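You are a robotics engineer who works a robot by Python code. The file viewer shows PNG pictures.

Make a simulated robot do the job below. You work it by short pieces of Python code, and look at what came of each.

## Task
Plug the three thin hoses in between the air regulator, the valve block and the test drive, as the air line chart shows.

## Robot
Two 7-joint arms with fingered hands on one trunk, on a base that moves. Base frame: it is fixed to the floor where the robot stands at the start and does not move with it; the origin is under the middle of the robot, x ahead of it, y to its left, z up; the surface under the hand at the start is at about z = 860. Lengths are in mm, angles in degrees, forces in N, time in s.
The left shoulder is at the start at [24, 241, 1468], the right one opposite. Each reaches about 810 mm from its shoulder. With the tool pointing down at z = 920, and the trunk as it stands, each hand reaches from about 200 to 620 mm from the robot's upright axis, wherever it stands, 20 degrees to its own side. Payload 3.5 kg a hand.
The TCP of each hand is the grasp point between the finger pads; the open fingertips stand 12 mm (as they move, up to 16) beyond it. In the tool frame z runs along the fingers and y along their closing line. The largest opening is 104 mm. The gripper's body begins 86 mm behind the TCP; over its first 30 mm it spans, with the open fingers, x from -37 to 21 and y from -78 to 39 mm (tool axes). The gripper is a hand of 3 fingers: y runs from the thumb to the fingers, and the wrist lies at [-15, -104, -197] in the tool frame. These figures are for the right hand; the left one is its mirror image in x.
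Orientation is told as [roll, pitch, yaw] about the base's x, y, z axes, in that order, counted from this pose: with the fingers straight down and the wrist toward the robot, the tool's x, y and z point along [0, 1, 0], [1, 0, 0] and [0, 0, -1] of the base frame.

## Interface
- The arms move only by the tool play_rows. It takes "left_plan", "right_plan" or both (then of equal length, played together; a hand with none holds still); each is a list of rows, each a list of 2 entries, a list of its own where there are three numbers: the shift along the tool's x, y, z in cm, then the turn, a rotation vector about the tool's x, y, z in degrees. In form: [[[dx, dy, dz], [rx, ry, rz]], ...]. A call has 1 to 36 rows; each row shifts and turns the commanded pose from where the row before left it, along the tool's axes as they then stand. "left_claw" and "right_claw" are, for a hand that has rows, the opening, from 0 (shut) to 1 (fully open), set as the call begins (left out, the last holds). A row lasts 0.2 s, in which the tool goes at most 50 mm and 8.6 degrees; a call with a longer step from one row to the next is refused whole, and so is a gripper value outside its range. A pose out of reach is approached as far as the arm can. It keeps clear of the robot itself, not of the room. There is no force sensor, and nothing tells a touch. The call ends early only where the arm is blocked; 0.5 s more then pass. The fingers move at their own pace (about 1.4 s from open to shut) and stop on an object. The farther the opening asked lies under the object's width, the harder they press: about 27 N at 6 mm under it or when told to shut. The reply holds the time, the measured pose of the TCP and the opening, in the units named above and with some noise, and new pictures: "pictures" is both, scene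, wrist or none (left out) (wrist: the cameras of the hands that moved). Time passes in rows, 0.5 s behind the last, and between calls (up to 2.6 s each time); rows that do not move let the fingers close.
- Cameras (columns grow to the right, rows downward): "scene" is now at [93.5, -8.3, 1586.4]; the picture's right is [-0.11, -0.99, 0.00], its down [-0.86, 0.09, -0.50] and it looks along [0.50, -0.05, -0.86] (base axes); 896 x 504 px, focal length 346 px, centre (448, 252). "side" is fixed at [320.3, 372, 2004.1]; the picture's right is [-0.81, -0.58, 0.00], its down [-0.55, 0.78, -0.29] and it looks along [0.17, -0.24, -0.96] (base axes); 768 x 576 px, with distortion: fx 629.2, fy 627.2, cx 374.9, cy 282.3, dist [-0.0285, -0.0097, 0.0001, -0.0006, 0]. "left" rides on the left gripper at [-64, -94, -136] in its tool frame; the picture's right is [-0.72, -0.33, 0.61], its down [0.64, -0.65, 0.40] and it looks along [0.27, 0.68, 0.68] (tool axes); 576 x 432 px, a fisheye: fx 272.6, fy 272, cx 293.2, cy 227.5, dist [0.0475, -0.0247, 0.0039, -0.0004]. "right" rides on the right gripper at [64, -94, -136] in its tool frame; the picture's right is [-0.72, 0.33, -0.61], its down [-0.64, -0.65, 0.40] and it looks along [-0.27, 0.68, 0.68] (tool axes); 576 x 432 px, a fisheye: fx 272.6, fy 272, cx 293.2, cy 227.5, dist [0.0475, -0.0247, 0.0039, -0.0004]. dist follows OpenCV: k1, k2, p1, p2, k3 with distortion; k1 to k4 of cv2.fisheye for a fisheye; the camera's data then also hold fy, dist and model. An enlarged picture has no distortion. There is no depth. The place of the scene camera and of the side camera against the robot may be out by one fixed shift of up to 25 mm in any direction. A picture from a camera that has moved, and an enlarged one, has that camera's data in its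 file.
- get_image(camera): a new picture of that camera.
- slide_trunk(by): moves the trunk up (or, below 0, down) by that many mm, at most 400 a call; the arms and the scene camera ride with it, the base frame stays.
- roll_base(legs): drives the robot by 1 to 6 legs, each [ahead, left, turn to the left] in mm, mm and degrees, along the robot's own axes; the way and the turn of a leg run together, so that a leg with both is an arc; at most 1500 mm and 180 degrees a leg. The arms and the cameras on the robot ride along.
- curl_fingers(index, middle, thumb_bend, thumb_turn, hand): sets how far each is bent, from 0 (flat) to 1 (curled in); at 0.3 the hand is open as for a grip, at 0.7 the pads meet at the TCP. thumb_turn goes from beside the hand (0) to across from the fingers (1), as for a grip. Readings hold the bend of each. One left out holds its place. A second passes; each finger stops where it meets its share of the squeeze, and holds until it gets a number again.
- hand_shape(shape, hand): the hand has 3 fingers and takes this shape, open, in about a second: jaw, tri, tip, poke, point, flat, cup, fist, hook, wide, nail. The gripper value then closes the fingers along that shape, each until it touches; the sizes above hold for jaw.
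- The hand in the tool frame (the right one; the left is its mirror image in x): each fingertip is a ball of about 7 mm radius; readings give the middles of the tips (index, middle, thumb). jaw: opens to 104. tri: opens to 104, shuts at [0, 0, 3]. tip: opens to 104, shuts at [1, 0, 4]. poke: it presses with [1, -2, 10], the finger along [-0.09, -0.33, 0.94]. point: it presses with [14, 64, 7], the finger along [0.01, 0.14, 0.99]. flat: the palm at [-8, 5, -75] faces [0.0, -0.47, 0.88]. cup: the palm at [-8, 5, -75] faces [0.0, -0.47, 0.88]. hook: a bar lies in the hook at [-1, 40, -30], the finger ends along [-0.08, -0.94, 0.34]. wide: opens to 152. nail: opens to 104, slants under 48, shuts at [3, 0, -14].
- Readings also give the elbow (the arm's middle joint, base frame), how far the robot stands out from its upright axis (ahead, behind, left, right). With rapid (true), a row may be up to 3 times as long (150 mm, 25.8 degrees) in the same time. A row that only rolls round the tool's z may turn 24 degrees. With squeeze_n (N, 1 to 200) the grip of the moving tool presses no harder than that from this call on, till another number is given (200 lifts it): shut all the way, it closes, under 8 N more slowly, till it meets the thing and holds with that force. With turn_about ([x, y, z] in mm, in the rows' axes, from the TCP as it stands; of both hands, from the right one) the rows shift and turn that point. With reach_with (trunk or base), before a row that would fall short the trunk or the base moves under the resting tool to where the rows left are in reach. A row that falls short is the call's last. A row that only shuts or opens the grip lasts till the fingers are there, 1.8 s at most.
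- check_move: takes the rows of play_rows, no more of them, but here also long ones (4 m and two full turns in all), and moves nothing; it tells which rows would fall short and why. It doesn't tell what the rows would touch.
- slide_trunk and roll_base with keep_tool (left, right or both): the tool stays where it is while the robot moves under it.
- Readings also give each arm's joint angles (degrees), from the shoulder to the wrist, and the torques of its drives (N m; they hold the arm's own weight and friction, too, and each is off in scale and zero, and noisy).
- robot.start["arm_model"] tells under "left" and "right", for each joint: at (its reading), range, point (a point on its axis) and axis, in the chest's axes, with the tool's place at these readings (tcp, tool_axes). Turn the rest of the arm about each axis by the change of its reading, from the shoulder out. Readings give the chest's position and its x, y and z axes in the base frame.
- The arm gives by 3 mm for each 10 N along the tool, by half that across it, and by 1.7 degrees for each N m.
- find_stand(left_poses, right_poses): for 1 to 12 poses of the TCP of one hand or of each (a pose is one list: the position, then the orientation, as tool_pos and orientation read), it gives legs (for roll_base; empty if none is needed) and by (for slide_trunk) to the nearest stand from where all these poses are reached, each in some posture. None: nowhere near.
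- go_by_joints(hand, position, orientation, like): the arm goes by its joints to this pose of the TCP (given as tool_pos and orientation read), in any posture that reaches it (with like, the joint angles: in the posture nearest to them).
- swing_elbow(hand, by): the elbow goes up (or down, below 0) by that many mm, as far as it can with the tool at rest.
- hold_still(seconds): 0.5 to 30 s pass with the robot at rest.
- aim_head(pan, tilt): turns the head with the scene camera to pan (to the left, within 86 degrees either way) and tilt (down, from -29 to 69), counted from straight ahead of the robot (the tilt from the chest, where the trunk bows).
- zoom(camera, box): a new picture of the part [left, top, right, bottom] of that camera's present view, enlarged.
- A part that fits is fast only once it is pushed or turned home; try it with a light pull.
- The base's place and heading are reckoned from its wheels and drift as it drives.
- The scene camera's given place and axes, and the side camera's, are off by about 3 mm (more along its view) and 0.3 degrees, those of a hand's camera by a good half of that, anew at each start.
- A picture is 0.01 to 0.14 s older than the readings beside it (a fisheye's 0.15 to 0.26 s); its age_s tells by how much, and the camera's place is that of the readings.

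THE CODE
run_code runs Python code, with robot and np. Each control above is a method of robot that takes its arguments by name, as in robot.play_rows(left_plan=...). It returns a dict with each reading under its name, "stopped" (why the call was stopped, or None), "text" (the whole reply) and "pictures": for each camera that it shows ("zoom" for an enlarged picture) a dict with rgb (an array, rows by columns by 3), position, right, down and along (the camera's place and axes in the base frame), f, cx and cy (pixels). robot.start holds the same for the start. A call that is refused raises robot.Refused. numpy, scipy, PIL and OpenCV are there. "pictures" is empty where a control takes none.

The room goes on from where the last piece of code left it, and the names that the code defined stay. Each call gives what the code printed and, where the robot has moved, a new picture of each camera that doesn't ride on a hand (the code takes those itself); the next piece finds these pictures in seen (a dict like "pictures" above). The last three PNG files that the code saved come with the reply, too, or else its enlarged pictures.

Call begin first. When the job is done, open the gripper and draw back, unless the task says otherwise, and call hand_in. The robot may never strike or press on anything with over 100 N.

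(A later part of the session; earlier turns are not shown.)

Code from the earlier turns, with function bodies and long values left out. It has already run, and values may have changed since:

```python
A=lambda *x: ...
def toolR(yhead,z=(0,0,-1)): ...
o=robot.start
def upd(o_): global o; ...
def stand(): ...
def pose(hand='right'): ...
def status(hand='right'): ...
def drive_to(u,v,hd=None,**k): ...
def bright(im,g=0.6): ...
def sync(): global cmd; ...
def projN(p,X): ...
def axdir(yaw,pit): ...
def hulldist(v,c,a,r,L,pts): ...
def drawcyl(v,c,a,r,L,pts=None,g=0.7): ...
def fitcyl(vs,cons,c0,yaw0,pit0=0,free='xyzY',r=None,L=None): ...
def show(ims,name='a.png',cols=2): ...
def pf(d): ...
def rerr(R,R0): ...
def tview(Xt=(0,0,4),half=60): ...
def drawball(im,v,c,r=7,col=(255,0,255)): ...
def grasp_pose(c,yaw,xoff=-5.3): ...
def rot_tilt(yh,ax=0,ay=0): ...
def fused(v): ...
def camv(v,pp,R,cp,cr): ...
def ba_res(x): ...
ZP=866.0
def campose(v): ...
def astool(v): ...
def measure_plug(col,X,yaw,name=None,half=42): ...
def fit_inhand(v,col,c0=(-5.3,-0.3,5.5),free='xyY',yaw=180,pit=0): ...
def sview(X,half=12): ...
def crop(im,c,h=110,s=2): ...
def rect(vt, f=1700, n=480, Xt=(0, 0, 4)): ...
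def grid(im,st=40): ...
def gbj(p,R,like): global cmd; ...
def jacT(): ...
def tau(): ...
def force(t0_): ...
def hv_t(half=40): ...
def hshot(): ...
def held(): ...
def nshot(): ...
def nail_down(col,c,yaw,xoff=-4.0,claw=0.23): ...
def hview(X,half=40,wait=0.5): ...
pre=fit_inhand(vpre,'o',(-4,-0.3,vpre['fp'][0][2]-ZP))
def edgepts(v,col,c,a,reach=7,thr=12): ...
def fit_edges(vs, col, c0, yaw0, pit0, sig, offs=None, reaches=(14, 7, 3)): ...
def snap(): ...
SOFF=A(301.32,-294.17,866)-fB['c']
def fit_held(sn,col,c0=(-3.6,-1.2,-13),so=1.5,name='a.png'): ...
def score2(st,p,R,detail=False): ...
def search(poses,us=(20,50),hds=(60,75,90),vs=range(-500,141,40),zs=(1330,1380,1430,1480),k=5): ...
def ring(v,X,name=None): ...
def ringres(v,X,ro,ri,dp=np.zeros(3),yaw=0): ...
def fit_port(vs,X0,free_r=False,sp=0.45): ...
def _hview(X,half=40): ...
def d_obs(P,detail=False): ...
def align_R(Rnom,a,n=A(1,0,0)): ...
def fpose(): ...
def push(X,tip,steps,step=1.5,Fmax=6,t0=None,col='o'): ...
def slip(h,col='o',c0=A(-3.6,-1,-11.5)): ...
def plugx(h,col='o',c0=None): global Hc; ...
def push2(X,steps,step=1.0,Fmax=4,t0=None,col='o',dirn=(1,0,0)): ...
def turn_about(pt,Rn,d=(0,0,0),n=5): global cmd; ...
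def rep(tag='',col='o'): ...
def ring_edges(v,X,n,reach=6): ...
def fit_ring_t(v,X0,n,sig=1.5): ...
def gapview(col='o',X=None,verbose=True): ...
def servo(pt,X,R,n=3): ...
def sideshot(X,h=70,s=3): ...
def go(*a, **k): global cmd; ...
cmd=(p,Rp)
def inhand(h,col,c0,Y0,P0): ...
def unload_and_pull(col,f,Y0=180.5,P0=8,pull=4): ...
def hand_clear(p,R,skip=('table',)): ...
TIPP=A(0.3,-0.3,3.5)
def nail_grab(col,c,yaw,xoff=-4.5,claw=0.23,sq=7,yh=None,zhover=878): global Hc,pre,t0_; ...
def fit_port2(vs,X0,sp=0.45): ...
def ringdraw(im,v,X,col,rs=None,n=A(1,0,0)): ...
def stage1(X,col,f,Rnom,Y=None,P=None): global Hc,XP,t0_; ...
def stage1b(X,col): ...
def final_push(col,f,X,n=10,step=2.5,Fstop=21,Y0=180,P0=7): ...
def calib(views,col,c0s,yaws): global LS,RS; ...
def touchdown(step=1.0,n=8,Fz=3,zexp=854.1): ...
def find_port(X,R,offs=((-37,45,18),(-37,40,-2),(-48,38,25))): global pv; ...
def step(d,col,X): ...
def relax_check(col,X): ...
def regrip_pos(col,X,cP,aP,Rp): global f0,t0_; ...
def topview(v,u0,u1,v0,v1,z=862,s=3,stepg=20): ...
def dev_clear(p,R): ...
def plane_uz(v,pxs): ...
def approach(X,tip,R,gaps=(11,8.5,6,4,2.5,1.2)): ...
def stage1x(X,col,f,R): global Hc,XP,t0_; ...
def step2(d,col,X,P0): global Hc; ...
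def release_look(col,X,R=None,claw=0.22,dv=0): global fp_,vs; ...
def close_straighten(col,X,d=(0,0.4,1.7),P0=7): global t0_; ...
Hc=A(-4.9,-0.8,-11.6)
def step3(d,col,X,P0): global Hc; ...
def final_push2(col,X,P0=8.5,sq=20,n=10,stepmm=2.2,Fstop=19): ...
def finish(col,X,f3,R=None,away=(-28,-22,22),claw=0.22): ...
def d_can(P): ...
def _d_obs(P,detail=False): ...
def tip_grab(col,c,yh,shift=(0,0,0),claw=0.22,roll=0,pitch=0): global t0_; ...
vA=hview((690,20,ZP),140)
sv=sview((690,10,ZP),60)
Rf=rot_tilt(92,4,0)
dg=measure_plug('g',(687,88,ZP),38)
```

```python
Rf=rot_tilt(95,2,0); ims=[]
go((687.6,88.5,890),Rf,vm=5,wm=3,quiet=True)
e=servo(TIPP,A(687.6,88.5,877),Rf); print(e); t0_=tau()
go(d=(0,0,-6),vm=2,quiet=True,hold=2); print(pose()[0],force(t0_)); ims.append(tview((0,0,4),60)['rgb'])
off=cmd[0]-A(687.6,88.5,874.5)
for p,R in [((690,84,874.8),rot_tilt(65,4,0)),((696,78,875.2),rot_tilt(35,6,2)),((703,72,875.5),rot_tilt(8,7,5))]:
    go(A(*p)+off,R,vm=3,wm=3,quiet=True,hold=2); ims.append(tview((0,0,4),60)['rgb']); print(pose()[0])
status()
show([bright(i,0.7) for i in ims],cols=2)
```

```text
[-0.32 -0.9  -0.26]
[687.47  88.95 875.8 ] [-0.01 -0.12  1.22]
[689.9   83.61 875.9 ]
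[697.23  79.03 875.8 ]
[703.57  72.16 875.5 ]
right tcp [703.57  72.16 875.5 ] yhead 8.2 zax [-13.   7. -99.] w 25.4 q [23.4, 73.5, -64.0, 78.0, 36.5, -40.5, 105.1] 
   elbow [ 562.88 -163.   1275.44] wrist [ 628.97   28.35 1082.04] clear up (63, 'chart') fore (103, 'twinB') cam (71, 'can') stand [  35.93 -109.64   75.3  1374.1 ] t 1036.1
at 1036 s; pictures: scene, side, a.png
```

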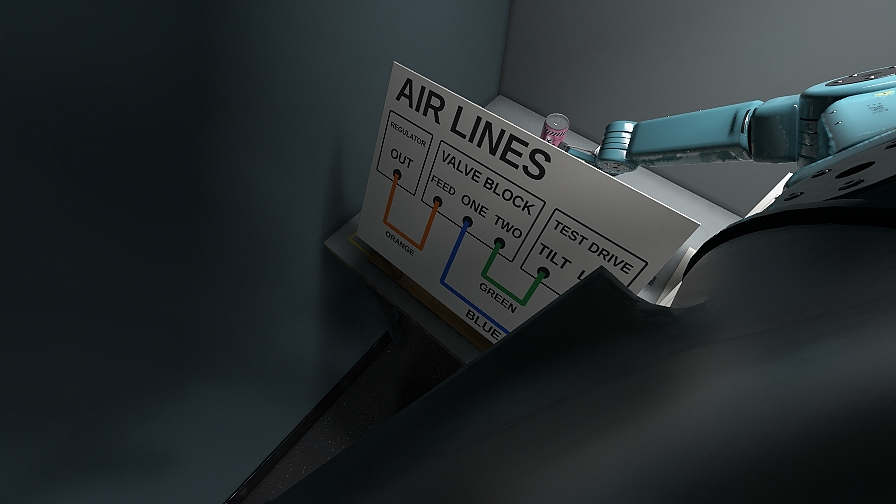

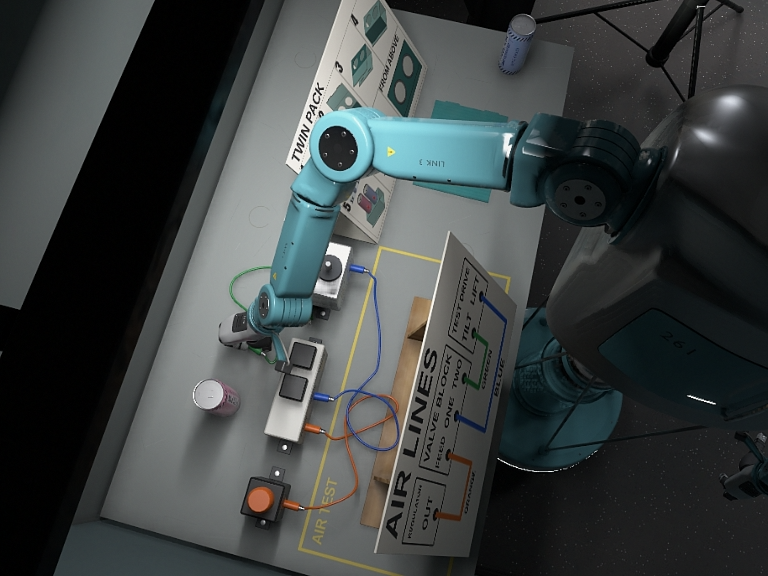

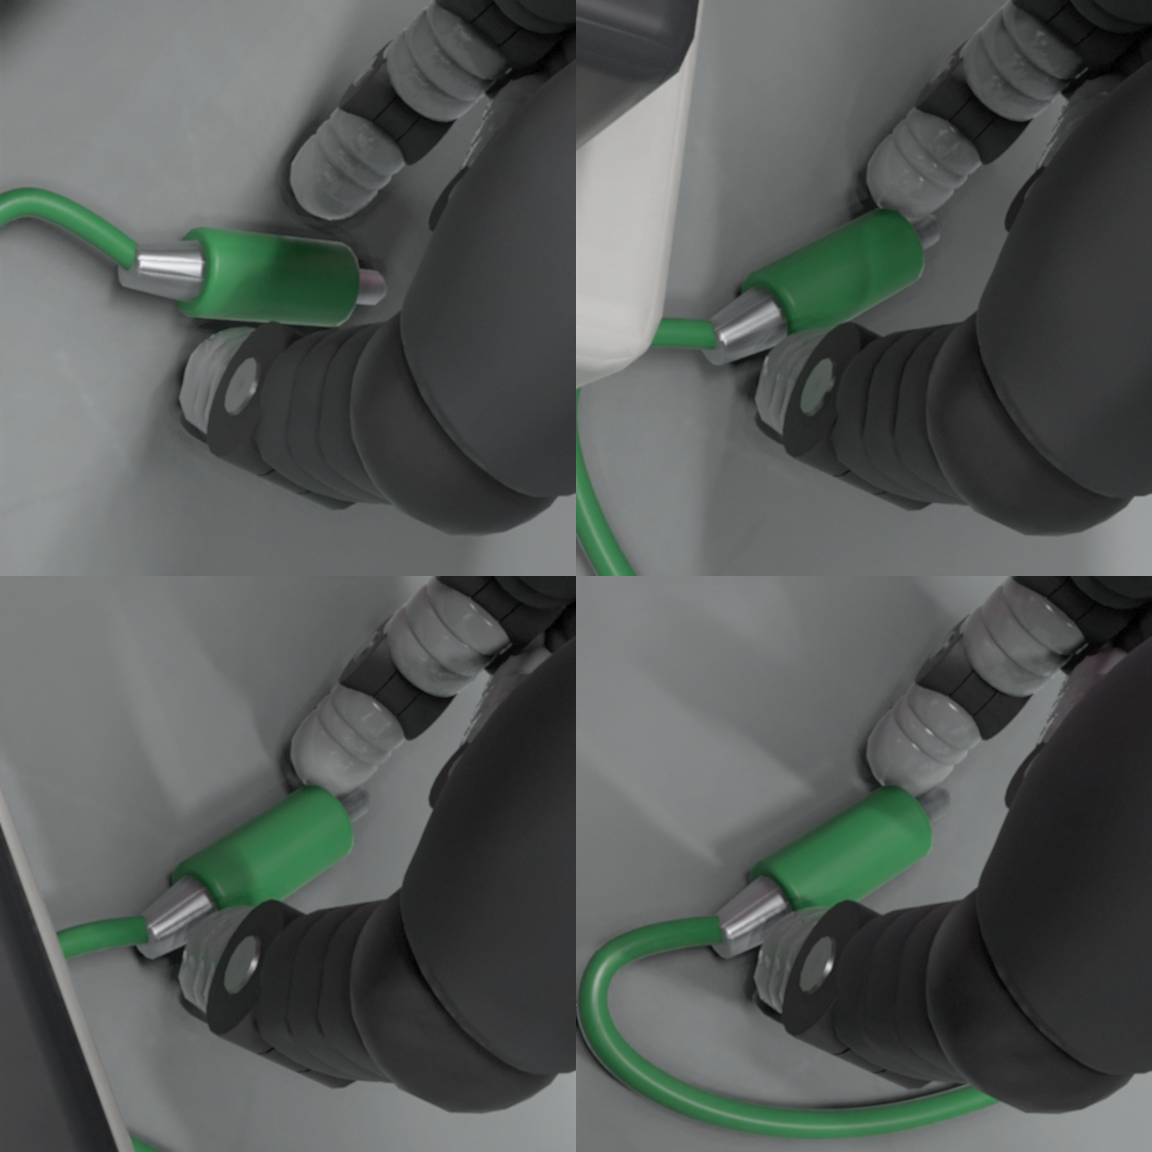

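```python
go(A(702,72,875.5)+off,rot_tilt(45,5,2),vm=3,wm=3,quiet=True,hold=2); im=tview((0,0,4),60)['rgb']
go(d=(0,0,30),vm=6,quiet=True)
upd(robot.hand_shape(shape='nail',hand='right'))
go((714,62,905),rot_tilt(72,4,0),vm=6,wm=4,quiet=True,claw=0.23,hold=3); status()
dg=measure_plug('g',(701,72,ZP),-10)
vA=hview((695,60,ZP),80)
show([bright(im,0.7),bright(dg['im'],0.7),topview(vA,630,760,0,130,z=864,s=4)],cols=3)
```

```text
right tcp [713.11  59.74 905.5 ] yhead 72.3 zax [  -2.   -6. -100.] w 24.3 q [25.7, 81.5, -71.3, 69.9, 138.1, -13.4, -49.6] 
   elbow [ 571.16 -180.27 1309.52] wrist [ 699.86  -32.27 1109.75] clear up (83, 'chart') fore (66, 'twinB') cam (155, 'twinF') stand [  35.96 -109.55   75.3  1371.8 ] t 1044.1
plug [696.79  73.83 866.  ] 20.4 med 1.15
at 1045 s; pictures: scene, side, a.png
```

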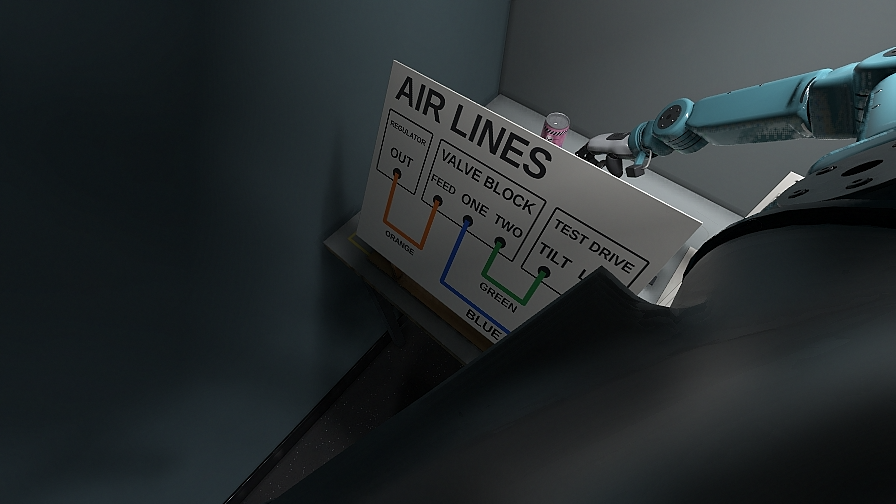

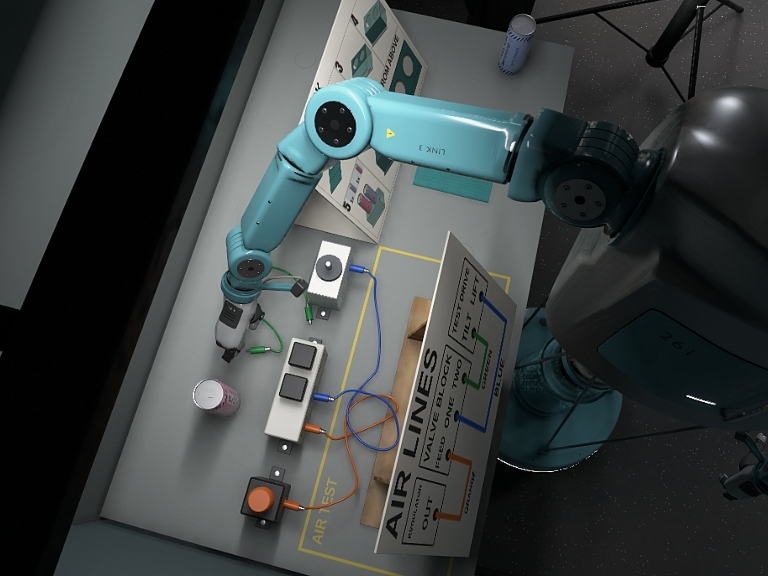

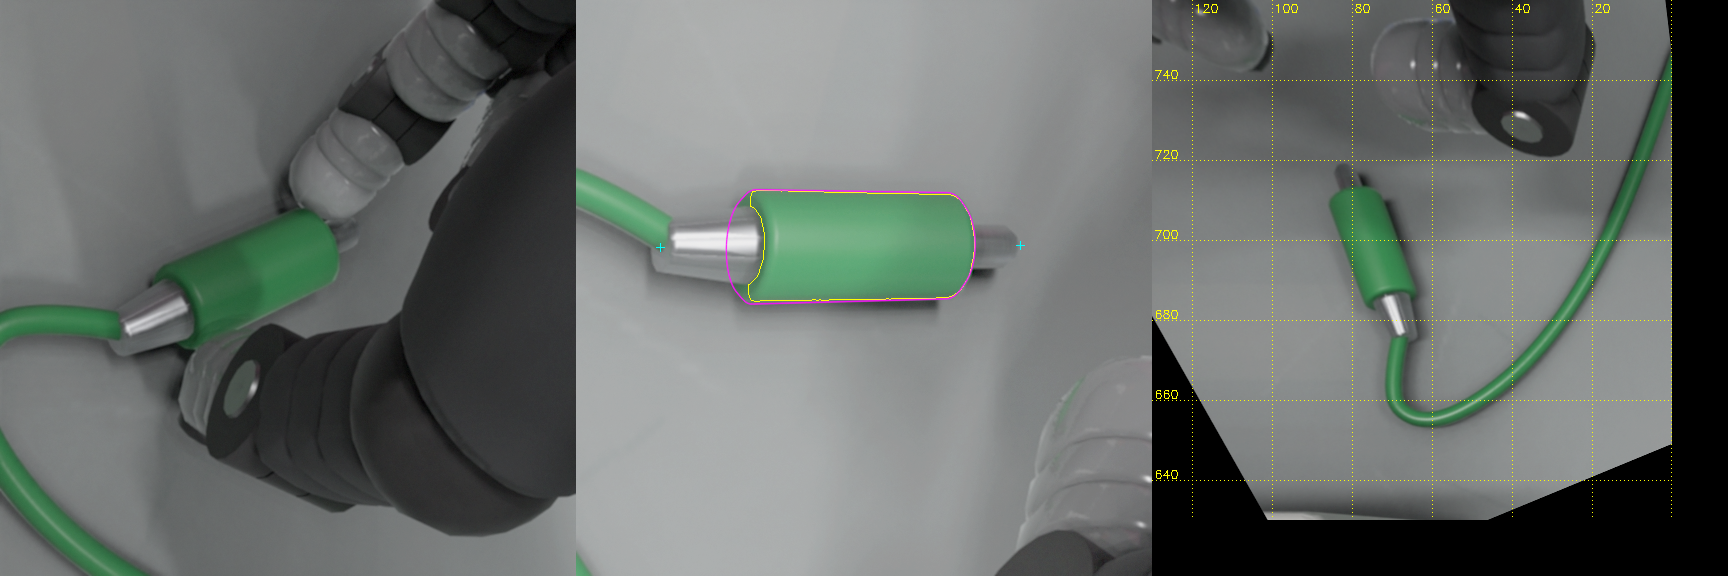

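```python
for yh in (110,101):
    gR=toolR(yh); gp=A(697,74,ZP)-gR@A(-4.5,-0.3,-13); print(yh,gp,hand_clear(gp,gR)[:2],dev_clear(gp,gR)[:2],score2(tuple(stand()),gp,gR))
    search([(gp,gR),(gp+A(0,0,50),gR)],us=(36,),hds=(75,85),vs=range(-140,61,40),zs=(1350,1380),k=3)
```

```text
110 [692.67  72.74 853.  ] (29.5, 'can') (27.2, 'valve') (-99, None)
21 (36, -60, 85, 1380)
      (array([ -11.,   64.,  -27.,   34.,  155.,  -54., -116.]), array([ 540.,  -87., 1232.]), 21, 9)
      (array([ -37.,   67.,    6.,   53.,  142.,  -51., -103.]), array([ 550., -133., 1269.]), 46, 22)
21 (36, -20, 85, 1380)
      (array([ -22.,   62.,  -15.,   35.,  153.,  -56., -118.]), array([ 538.,  -72., 1233.]), 21, 11)
      (array([ -46.,   63.,   15.,   54.,  141.,  -53., -106.]), array([ 542., -118., 1270.]), 44, 20)
20 (36, -140, 85, 1350)
      (array([   7.,   69.,  -46.,   39.,  157.,  -49., -106.]), array([ 553., -130., 1224.]), 20, 7)
      (array([-19.,  74., -13.,  55., 144., -47., -94.]), array([ 565., -168., 1257.]), 48, 20)
101 [692.53  73.44 853.  ] (25.5, 'can') (26.0, 'disc') (np.float64(23.62945293714735), (array([ 24.,  61., -60.,  35., 151., -44., -99.]), array([ 538., -136., 1225.]), 24, 13))
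33 (36, -140, 75, 1350)
      (array([ 32.,  62., -68.,  39., 150., -42., -93.]), array([ 545., -156., 1218.]), 33, 14)
      (array([ 31.,  73., -65.,  55., 143., -39., -83.]), array([ 562., -188., 1258.]), 50, 21)
30 (36, -140, 85, 1350)
      (array([ -9.,  68., -25.,  48., 146., -40., -94.]), array([ 553., -158., 1225.]), 30, 18)
      (array([-31.,  74.,  -2.,  62., 141., -38., -84.]), array([ 564., -185., 1263.]), 52, 23)
26 (36, -100, 75, 1350)
      (array([ 18.,  67., -54.,  46., 147., -41., -94.]), array([ 548., -154., 1223.]), 26, 17)
      (array([ 10.,  76., -44.,  60., 142., -39., -85.]), array([ 561., -183., 1262.]), 54, 22)
at 1045 s; pictures: none, as the robot has not moved
```

```python
drive_to(36,-135,keep_tool='right'); sync()
upd(robot.slide_trunk(by=1352-stand()[3],keep_tool='right')); sync(); status()
go((702,62,895),rot_tilt(100,0,0),vm=5,wm=3,quiet=True); status()
dg=measure_plug('g',(697,74,ZP),20)
fg=fit_edges([dg['v']],'g',dg['c'],dg['Y'],0,[3,3,0.2,5,0.2],reaches=(10,7,3))
go((693,73,878),rot_tilt(101,0,0),vm=4,wm=3,quiet=True); status()
show([bright(dg['im'],0.7),bright(fg['ims'][0],0.7)])
```

```text
right tcp [714.26  60.48 906.3 ] yhead 72.3 zax [  -2.   -6. -100.] w 24.3 q [34.8, 81.4, -76.3, 71.0, 123.6, -15.3, -34.7] 
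   elbow [ 573.67 -196.21 1296.6 ] wrist [ 700.03  -31.81 1108.49] clear up (81, 'chart') fore (59, 'twinB') cam (156, 'twinF') stand [  37.78 -137.09   74.8  1354.9 ] t 1047.5
right tcp [700.51  61.54 893.6 ] yhead 100.0 zax [  -0.   -0. -100.] w 24.3 q [22.9, 73.3, -56.6, 54.3, 146.4, -39.1, -87.4] 
   elbow [ 564.3  -184.69 1257.07] wrist [ 735.68  -38.26 1091.05] clear up (59, 'chart') fore (42, 'twinB') cam (117, 'twinF') stand [  37.78 -137.09   74.8  1354.8 ] t 1050.2
plug [697.8   74.35 866.  ] 20.0 med 1.2
c [697.22  74.22 865.84] Y 20.2 P -0.0 tip [718.16  81.91 865.83] sd [0.07 0.13 0.17 0.21 0.2 ] n [231] med [0.27]
right tcp [691.5   72.03 876.1 ] yhead 101.0 zax [  -0.   -0. -100.] w 24.3 q [24.2, 69.5, -56.7, 51.5, 144.1, -39.2, -87.8] 
   elbow [ 558.98 -173.99 1241.16] wrist [ 727.66  -26.49 1073.31] clear up (48, 'chart') fore (48, 'twinB') cam (127, 'twinF') stand [  37.78 -137.09   74.8  1354.8 ] t 1052.3
at 1052 s; pictures: scene, side, a.png
```

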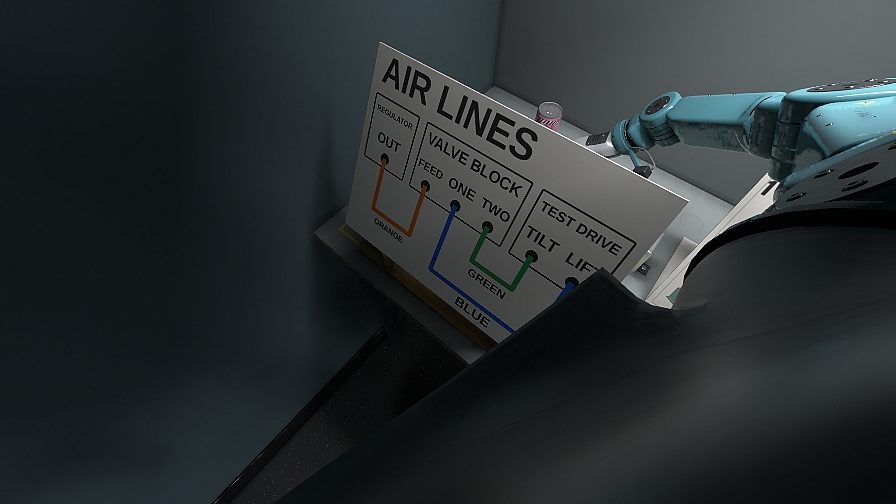

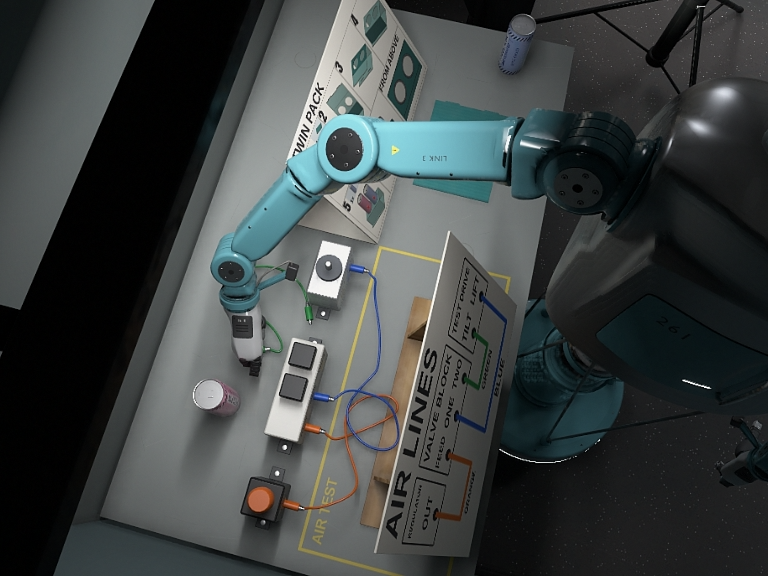

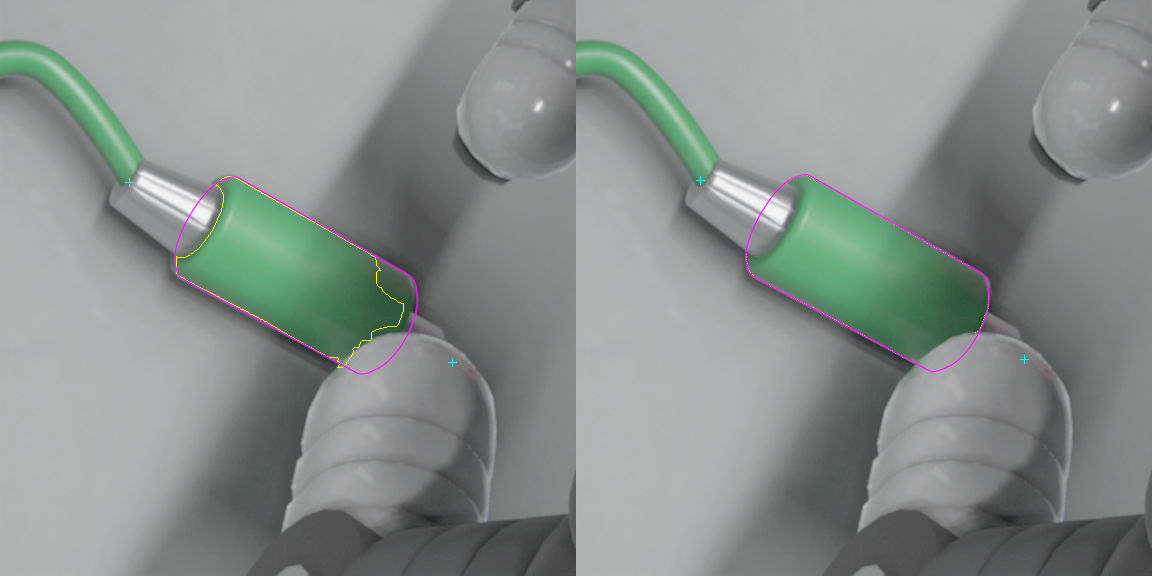

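```python
def nail_grab2(col,c,yaw,yh,back=7.5,claw=0.23,sq=7):
    global t0_,Hc,pre
    gR=toolR(yh); a=axdir(yaw,0); PT=A(3,-0.6,-13); gp=A(*c)-a*back-gR@PT
    go((gp[0],gp[1],876),gR,vm=8,wm=3,quiet=True,claw=claw)
    go((gp[0],gp[1],861),vm=5,quiet=True)
    p,Rm=fpose(); at=Rm.T@a; Y=np.degrees(np.arctan2(at[1],at[0]))%360; ct=Rm.T@(A(*c)-p)
    f=fit_edges([dict(nshot())],col,ct,Y,0,[3,3,0.4,4,0.3],reaches=(20,14,7,3)); P5=f['c']-f['a']*back
    corr=cmd[1]@A(P5[0]-PT[0],P5[1]-PT[1],0); print('corr',corr)
    if np.linalg.norm(corr)>4: show(f['ims']); raise RuntimeError('plug not where expected')
    go(d=(corr[0],corr[1],-3),vm=4,hold=1,quiet=True)
    t0_=touchdown(n=9); pre=fit_edges([dict(nshot())],col,A(f['c'][0],f['c'][1],-13.5)-A(P5[0]-PT[0],P5[1]-PT[1],0),f['Y'],0,[3,3,0.5,5,0.3]); status()
    go(claw=0.0,squeeze_n=sq,hold=6,quiet=True); print(o['right_gripper_width'],o['right_fingertips'])
    go(d=(0,0,12),vm=6,hold=2,quiet=True); print(o['right_gripper_width'],o['right_fingertips']); h=nshot()
    f=fit_edges([dict(h)],col,A(pre['c'][0],-1.2,-13),180,0,[3,0.8,0.8,3,3],reaches=(20,14,7,3)); Hc=f['c'].copy()
    show([bright(i,0.7) for i in pre['ims']+f['ims']]); return f
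f=nail_grab2('g',A(fg['c'][0],fg['c'][1],ZP),fg['Y'],103); status()
```

```text
c [-5.75  1.15 -5.56] Y 172.8 P -0.1 tip [-27.87   3.96  -5.61] sd [0.13 0.18 0.23 0.23 0.29] n [239] med [0.24]
corr [1.09 1.08 0.  ]
  857.0 [693.32  72.29 857.9 ] [0.2  0.2  0.11]
  856.0 [693.36  71.84 854.4 ] [ 0.12  0.13 -0.75]
  855.0 [693.14  73.22 854.8 ] [ 0.33 -0.24 -0.07]
  854.0 [692.95  71.9  855.3 ] [ 0.24 -0.04  0.02]
  853.0 [692.92  73.2  852.7 ] [0.19 0.87 1.02]
  852.0 [692.73  73.27 852.7 ] [-0.13  0.32  4.06]
c [ -4.39   0.41 -13.7 ] Y 172.7 P -0.0 tip [-26.51   3.26 -13.7 ] sd [0.13 0.2  0.28 0.25 0.3 ] n [219] med [0.13]
right tcp [692.73  73.27 852.7 ] yhead 102.9 zax [  -0.   -0. -100.] w 24.0 q [26.1, 62.7, -55.0, 40.1, 142.9, -44.7, -94.0] 
   elbow [ 546.71 -153.42 1215.38] wrist [ 732.75  -25.25 1050.04] clear up (27, 'chart') fore (52, 'twinF') cam (104, 'table') stand [  37.78 -137.09   74.8  1354.9 ] t 1059.4
9.2 [[3.4, 9.8, -13.4], [-9.1, -2.7, -58.0], [1.7, -12.7, -16.5]]
8.6 [[3.4, 9.8, -13.4], [-9.1, -2.7, -58.0], [1.7, -12.7, -16.5]]
c [ -3.7    0.06 -13.06] Y 172.3 P -2.5 tip [-25.77   3.06 -14.04] sd [0.2  0.3  0.38 1.04 1.48] n [180] med [0.12]
right tcp [692.34  73.64 862.2 ] yhead 102.9 zax [  -0.   -0. -100.] w 8.6 q [25.4, 65.1, -55.2, 44.3, 142.4, -43.4, -91.6] 
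   elbow [ 551.69 -160.76 1224.11] wrist [ 731.91  -24.15 1059.07] clear up (35, 'chart') fore (50, 'twinB') cam (114, 'table') stand [  37.78 -137.09   74.8  1354.8 ] t 1062.9
at 1063 s; pictures: scene, side, a.png
```

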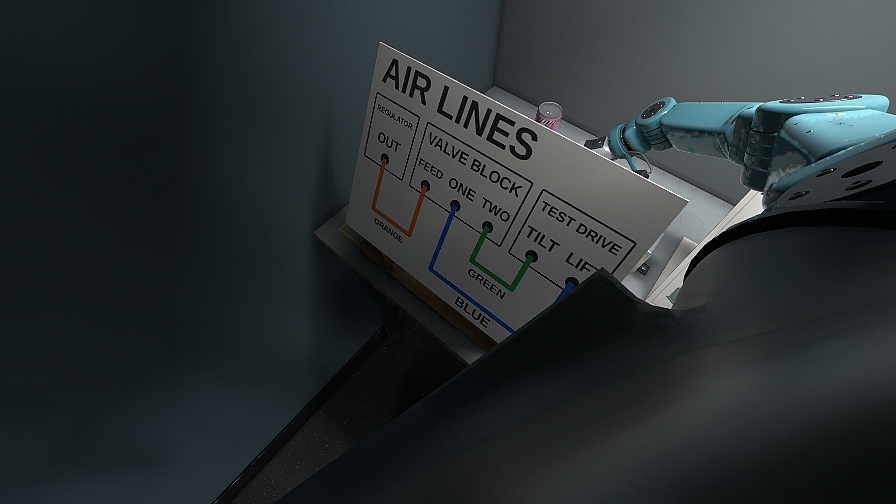

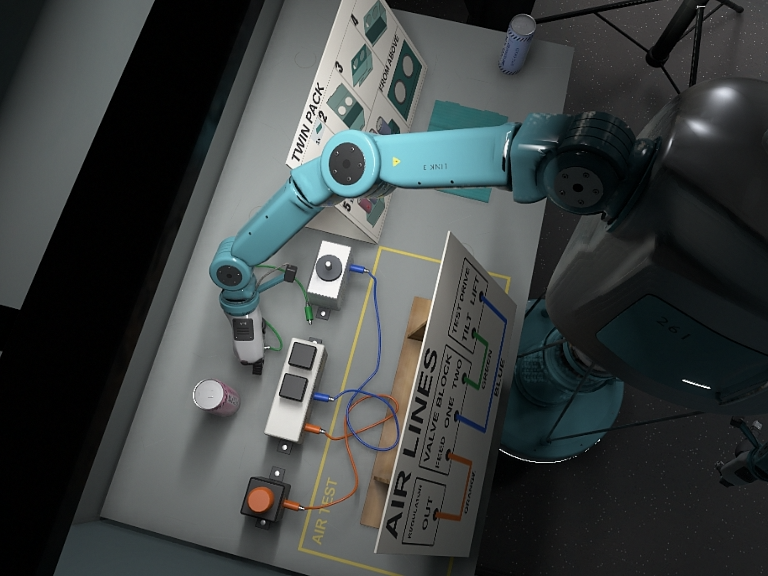

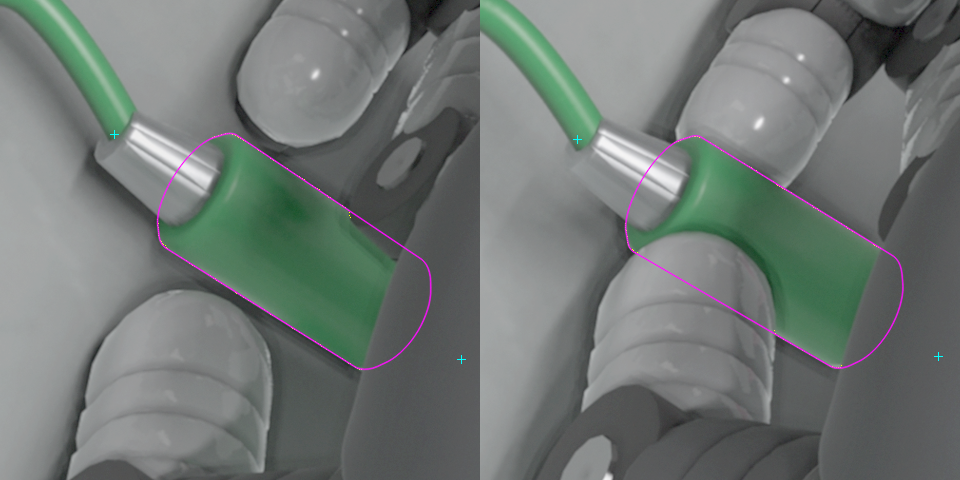

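```python
go((697,70,910),rot_tilt(98,4,0),vm=8,wm=3,quiet=True); held()
go((715,45,1010),rot_tilt(80,15,0),vm=10,wm=3,quiet=True); held(); status()
upd(robot.slide_trunk(by=130)); sync(); held(); status()
z1=robot.zoom(camera='side',box=[170,210,370,410])['pictures']['zoom']['rgb']
v=hview((670,-10,900),150)
show([bright(z1,0.7),bright(v['rgb'],0.7)])
```

```text
right tcp [ 713.76   45.43 1011.  ] yhead 79.9 zax [ -4. -26. -96.] w 7.8 q [36.9, 90.1, -60.2, 78.3, 104.9, -44.6, -23.3] 
   elbow [ 576.11 -216.59 1342.13] wrist [ 720.39   -6.02 1227.13] clear up (103, 'chart') fore (125, 'twinB') cam (169, 'twinB') stand [  37.78 -137.09   74.8  1354.8 ] t 1067.5
right tcp [ 714.12   44.43 1138.9 ] yhead 79.9 zax [ -4. -26. -96.] w 7.3 q [22.2, 87.5, -43.7, 76.1, 102.0, -47.7, -22.8] 
   elbow [ 572.32 -221.51 1458.99] wrist [ 719.59   -6.48 1356.74] clear up (189, 'lamp') fore (128, 'wallB') cam (214, 'chart') stand [  37.82 -137.     74.8  1482.1 ] t 1069.7
at 1070 s; pictures: scene, side, a.png
```

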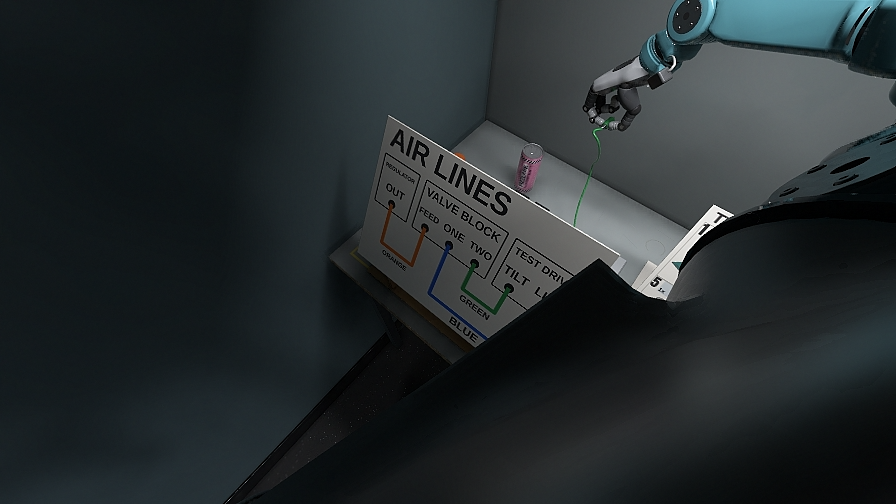

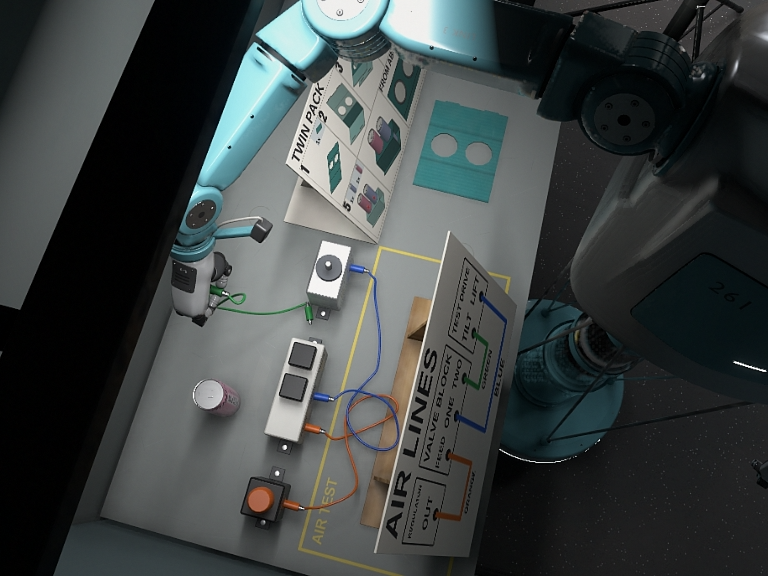

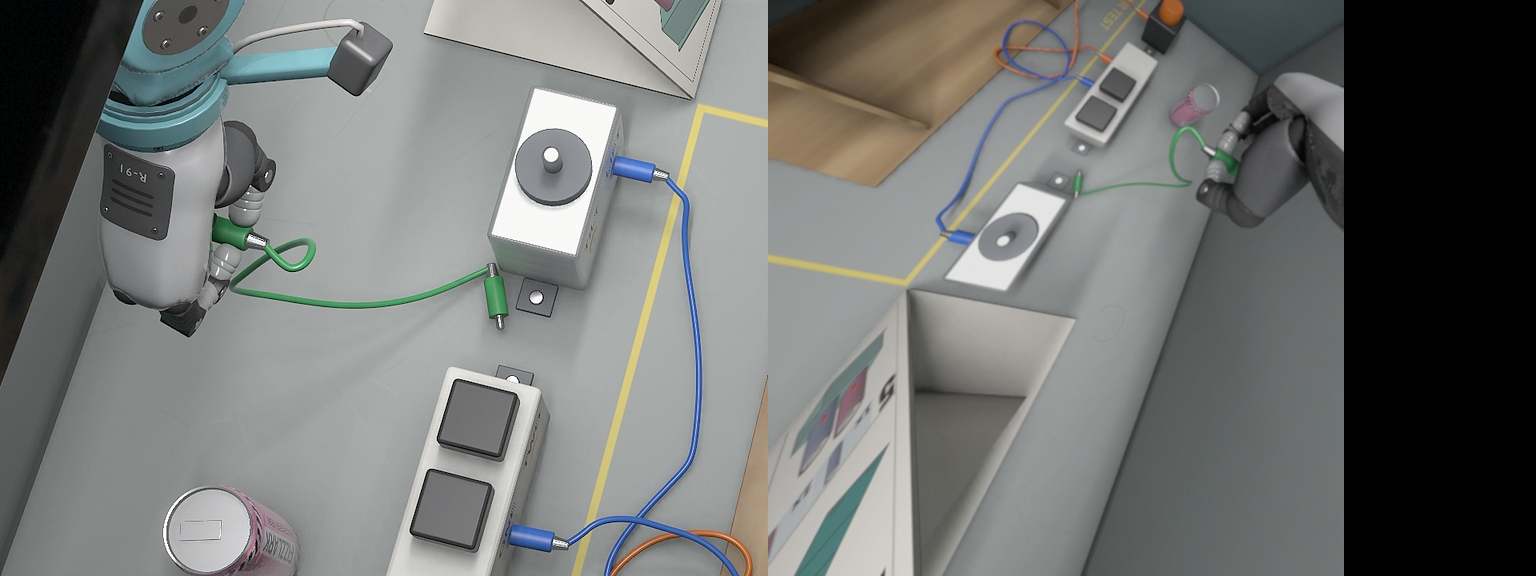

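```python
upd(robot.slide_trunk(by=55)); sync(); held()
go((735,30,1250),rot_tilt(75,15,0),vm=8,wm=3,quiet=True,hold=3); held(); status()
z1=robot.zoom(camera='side',box=[170,210,370,410])['pictures']['zoom']['rgb']
z2=robot.zoom(camera='scene',box=[500,40,720,280])['pictures']['zoom']['rgb']
show([bright(z1,0.7),bright(z2,0.7)])
```

```text
right tcp [ 736.21   30.88 1249.6 ] yhead 75.2 zax [ -7. -25. -97.] w 8.1 q [14.0, 93.9, -33.1, 75.8, 107.1, -51.4, -21.3] 
   elbow [ 572.65 -232.34 1548.36] wrist [ 738.44  -21.45 1468.17] clear up (102, 'lamp') fore (108, 'lamp') cam (211, 'wallB') stand [  37.78 -137.09   74.8  1537.9 ] t 1074.5
at 1075 s; pictures: scene, side, a.png
```

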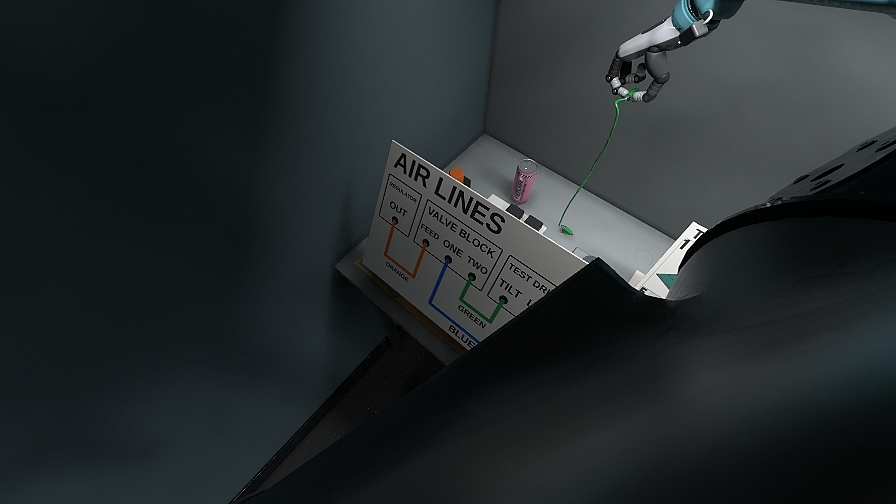

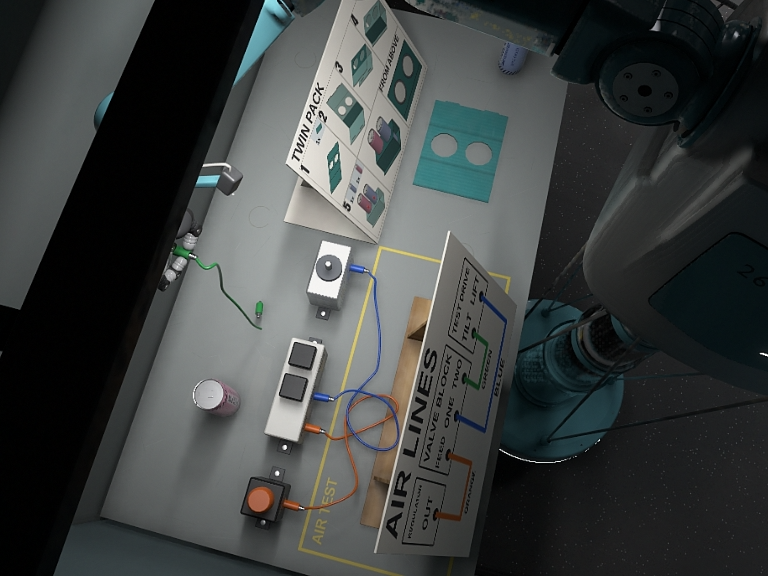

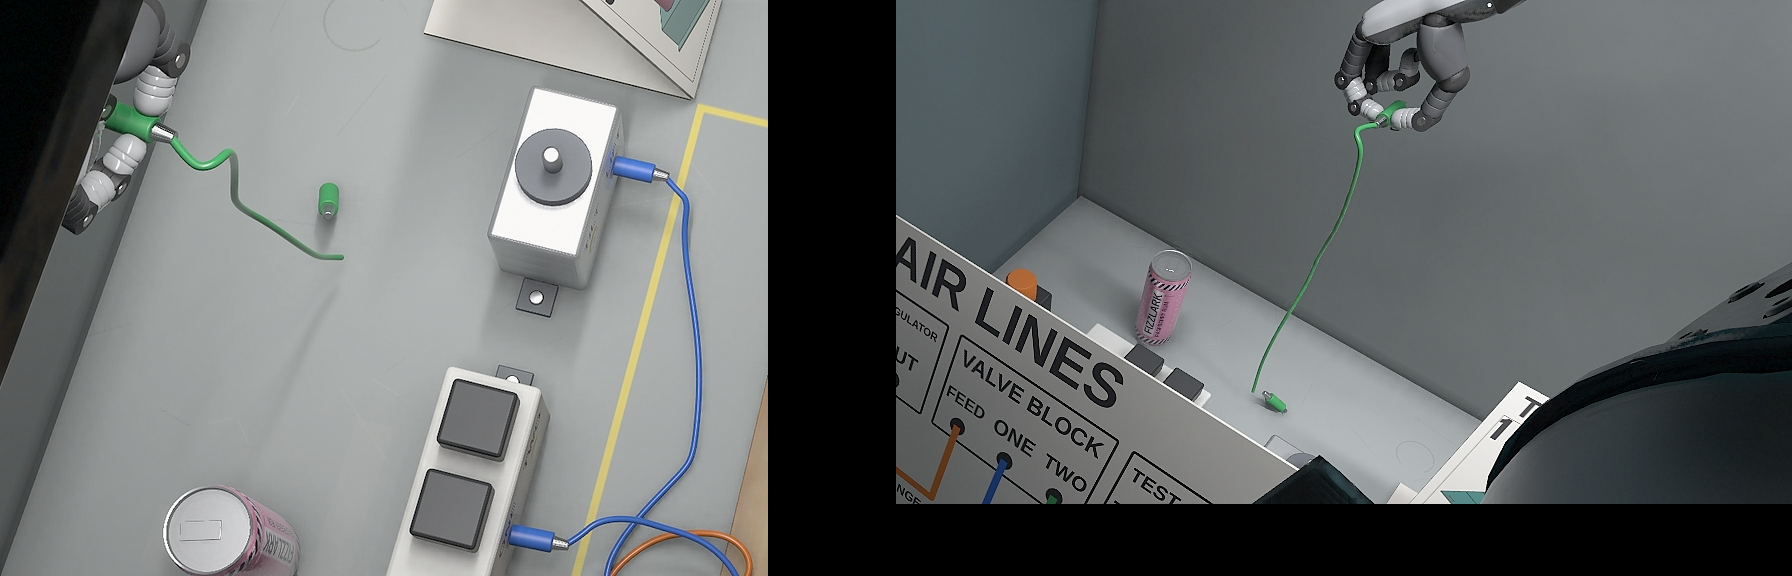

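```python
ims=[]
for k in range(2):
    upd(robot.hold_still(seconds=1.0))
    ims.append(bright(robot.zoom(camera='side',box=[228,285,292,349])['pictures']['zoom']['rgb'],0.7))
ims.append(bright(robot.zoom(camera='scene',box=[535,205,599,253])['pictures']['zoom']['rgb'],0.7))
v=hview((705,15,885),50); ims.append(bright(v['rgb'],0.7))
show(ims,cols=2); print(o['right_gripper_width'])
```

```text
8.1
at 1078 s; pictures: scene, side, a.png
```

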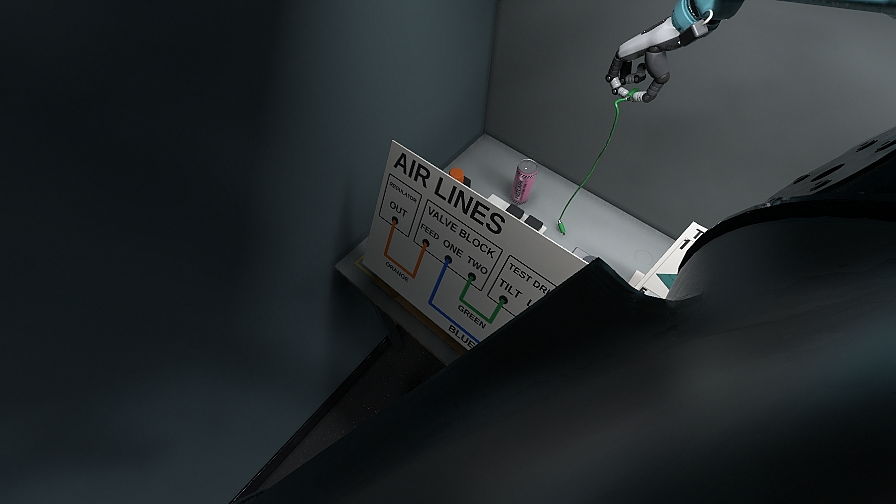

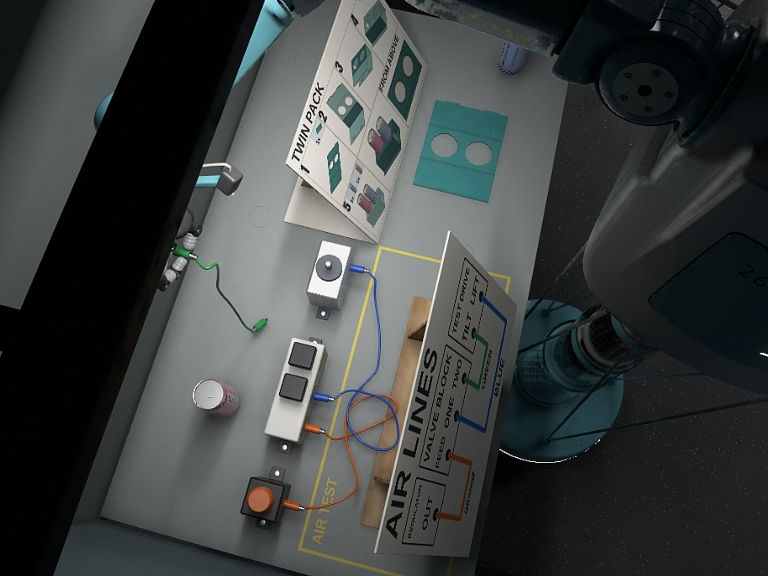

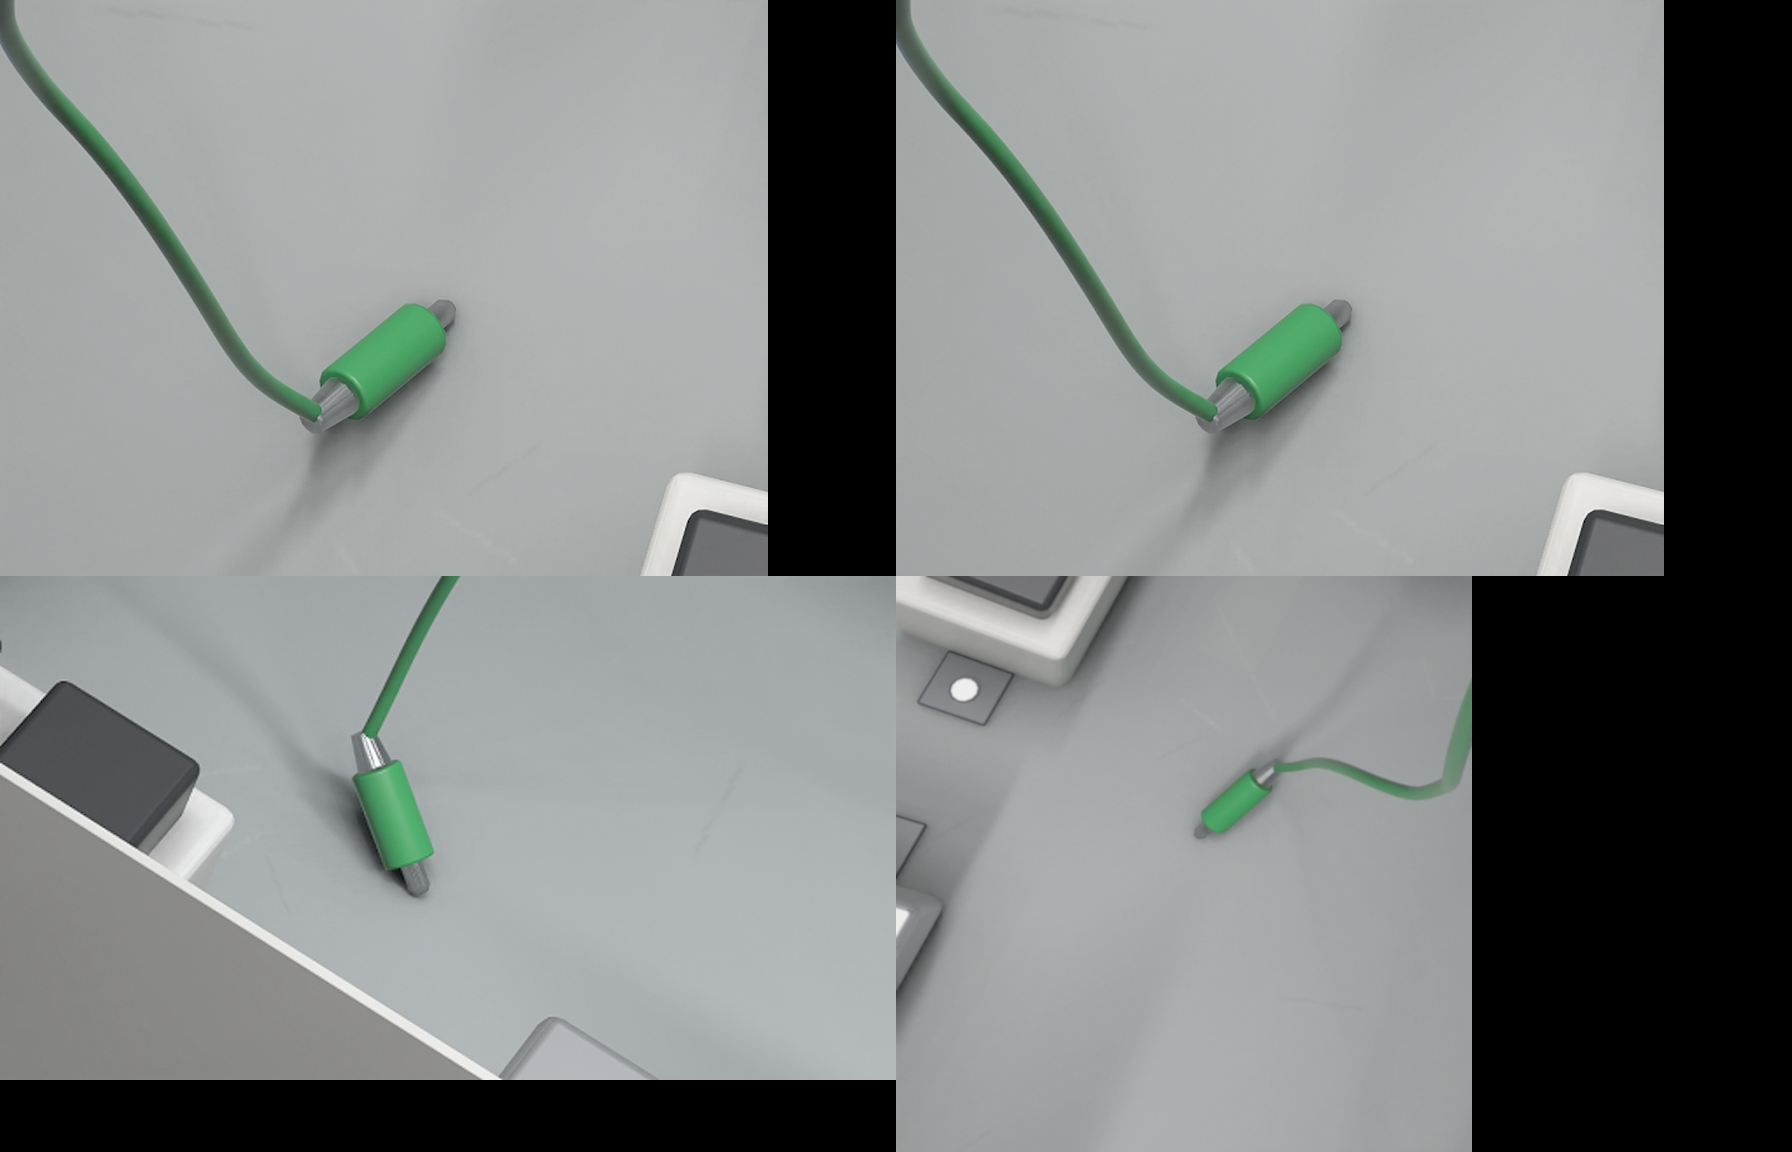

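```python
def sz(box=[190,250,350,370]): return bright(robot.zoom(camera='side',box=box)['pictures']['zoom']['rgb'],0.7)
ims=[]
go((745,20,1283),rot_tilt(75,15,0),vm=4,quiet=True); held()
go((765,0,1283),vm=3,quiet=True,hold=12); held(); status(); ims.append(sz())
go((748,20,1258),vm=2.5,quiet=True,hold=5); ims.append(sz())
go((728,44,1228),vm=2.5,quiet=True,hold=5); ims.append(sz()); held()
show(ims,cols=2)
```

```text
right tcp [ 766.45    0.52 1282.9 ] yhead 75.2 zax [ -7. -25. -97.] w 8.2 q [16.6, 97.8, -36.1, 69.4, 116.0, -55.3, -31.2] 
   elbow [ 570.06 -238.66 1567.64] wrist [ 768.54  -52.85 1500.79] clear up (82, 'lamp') fore (79, 'wallB') cam (181, 'wallB') stand [  37.78 -137.09   74.8  1537.9 ] t 1085.2
at 1095 s; pictures: scene, side, a.png
```

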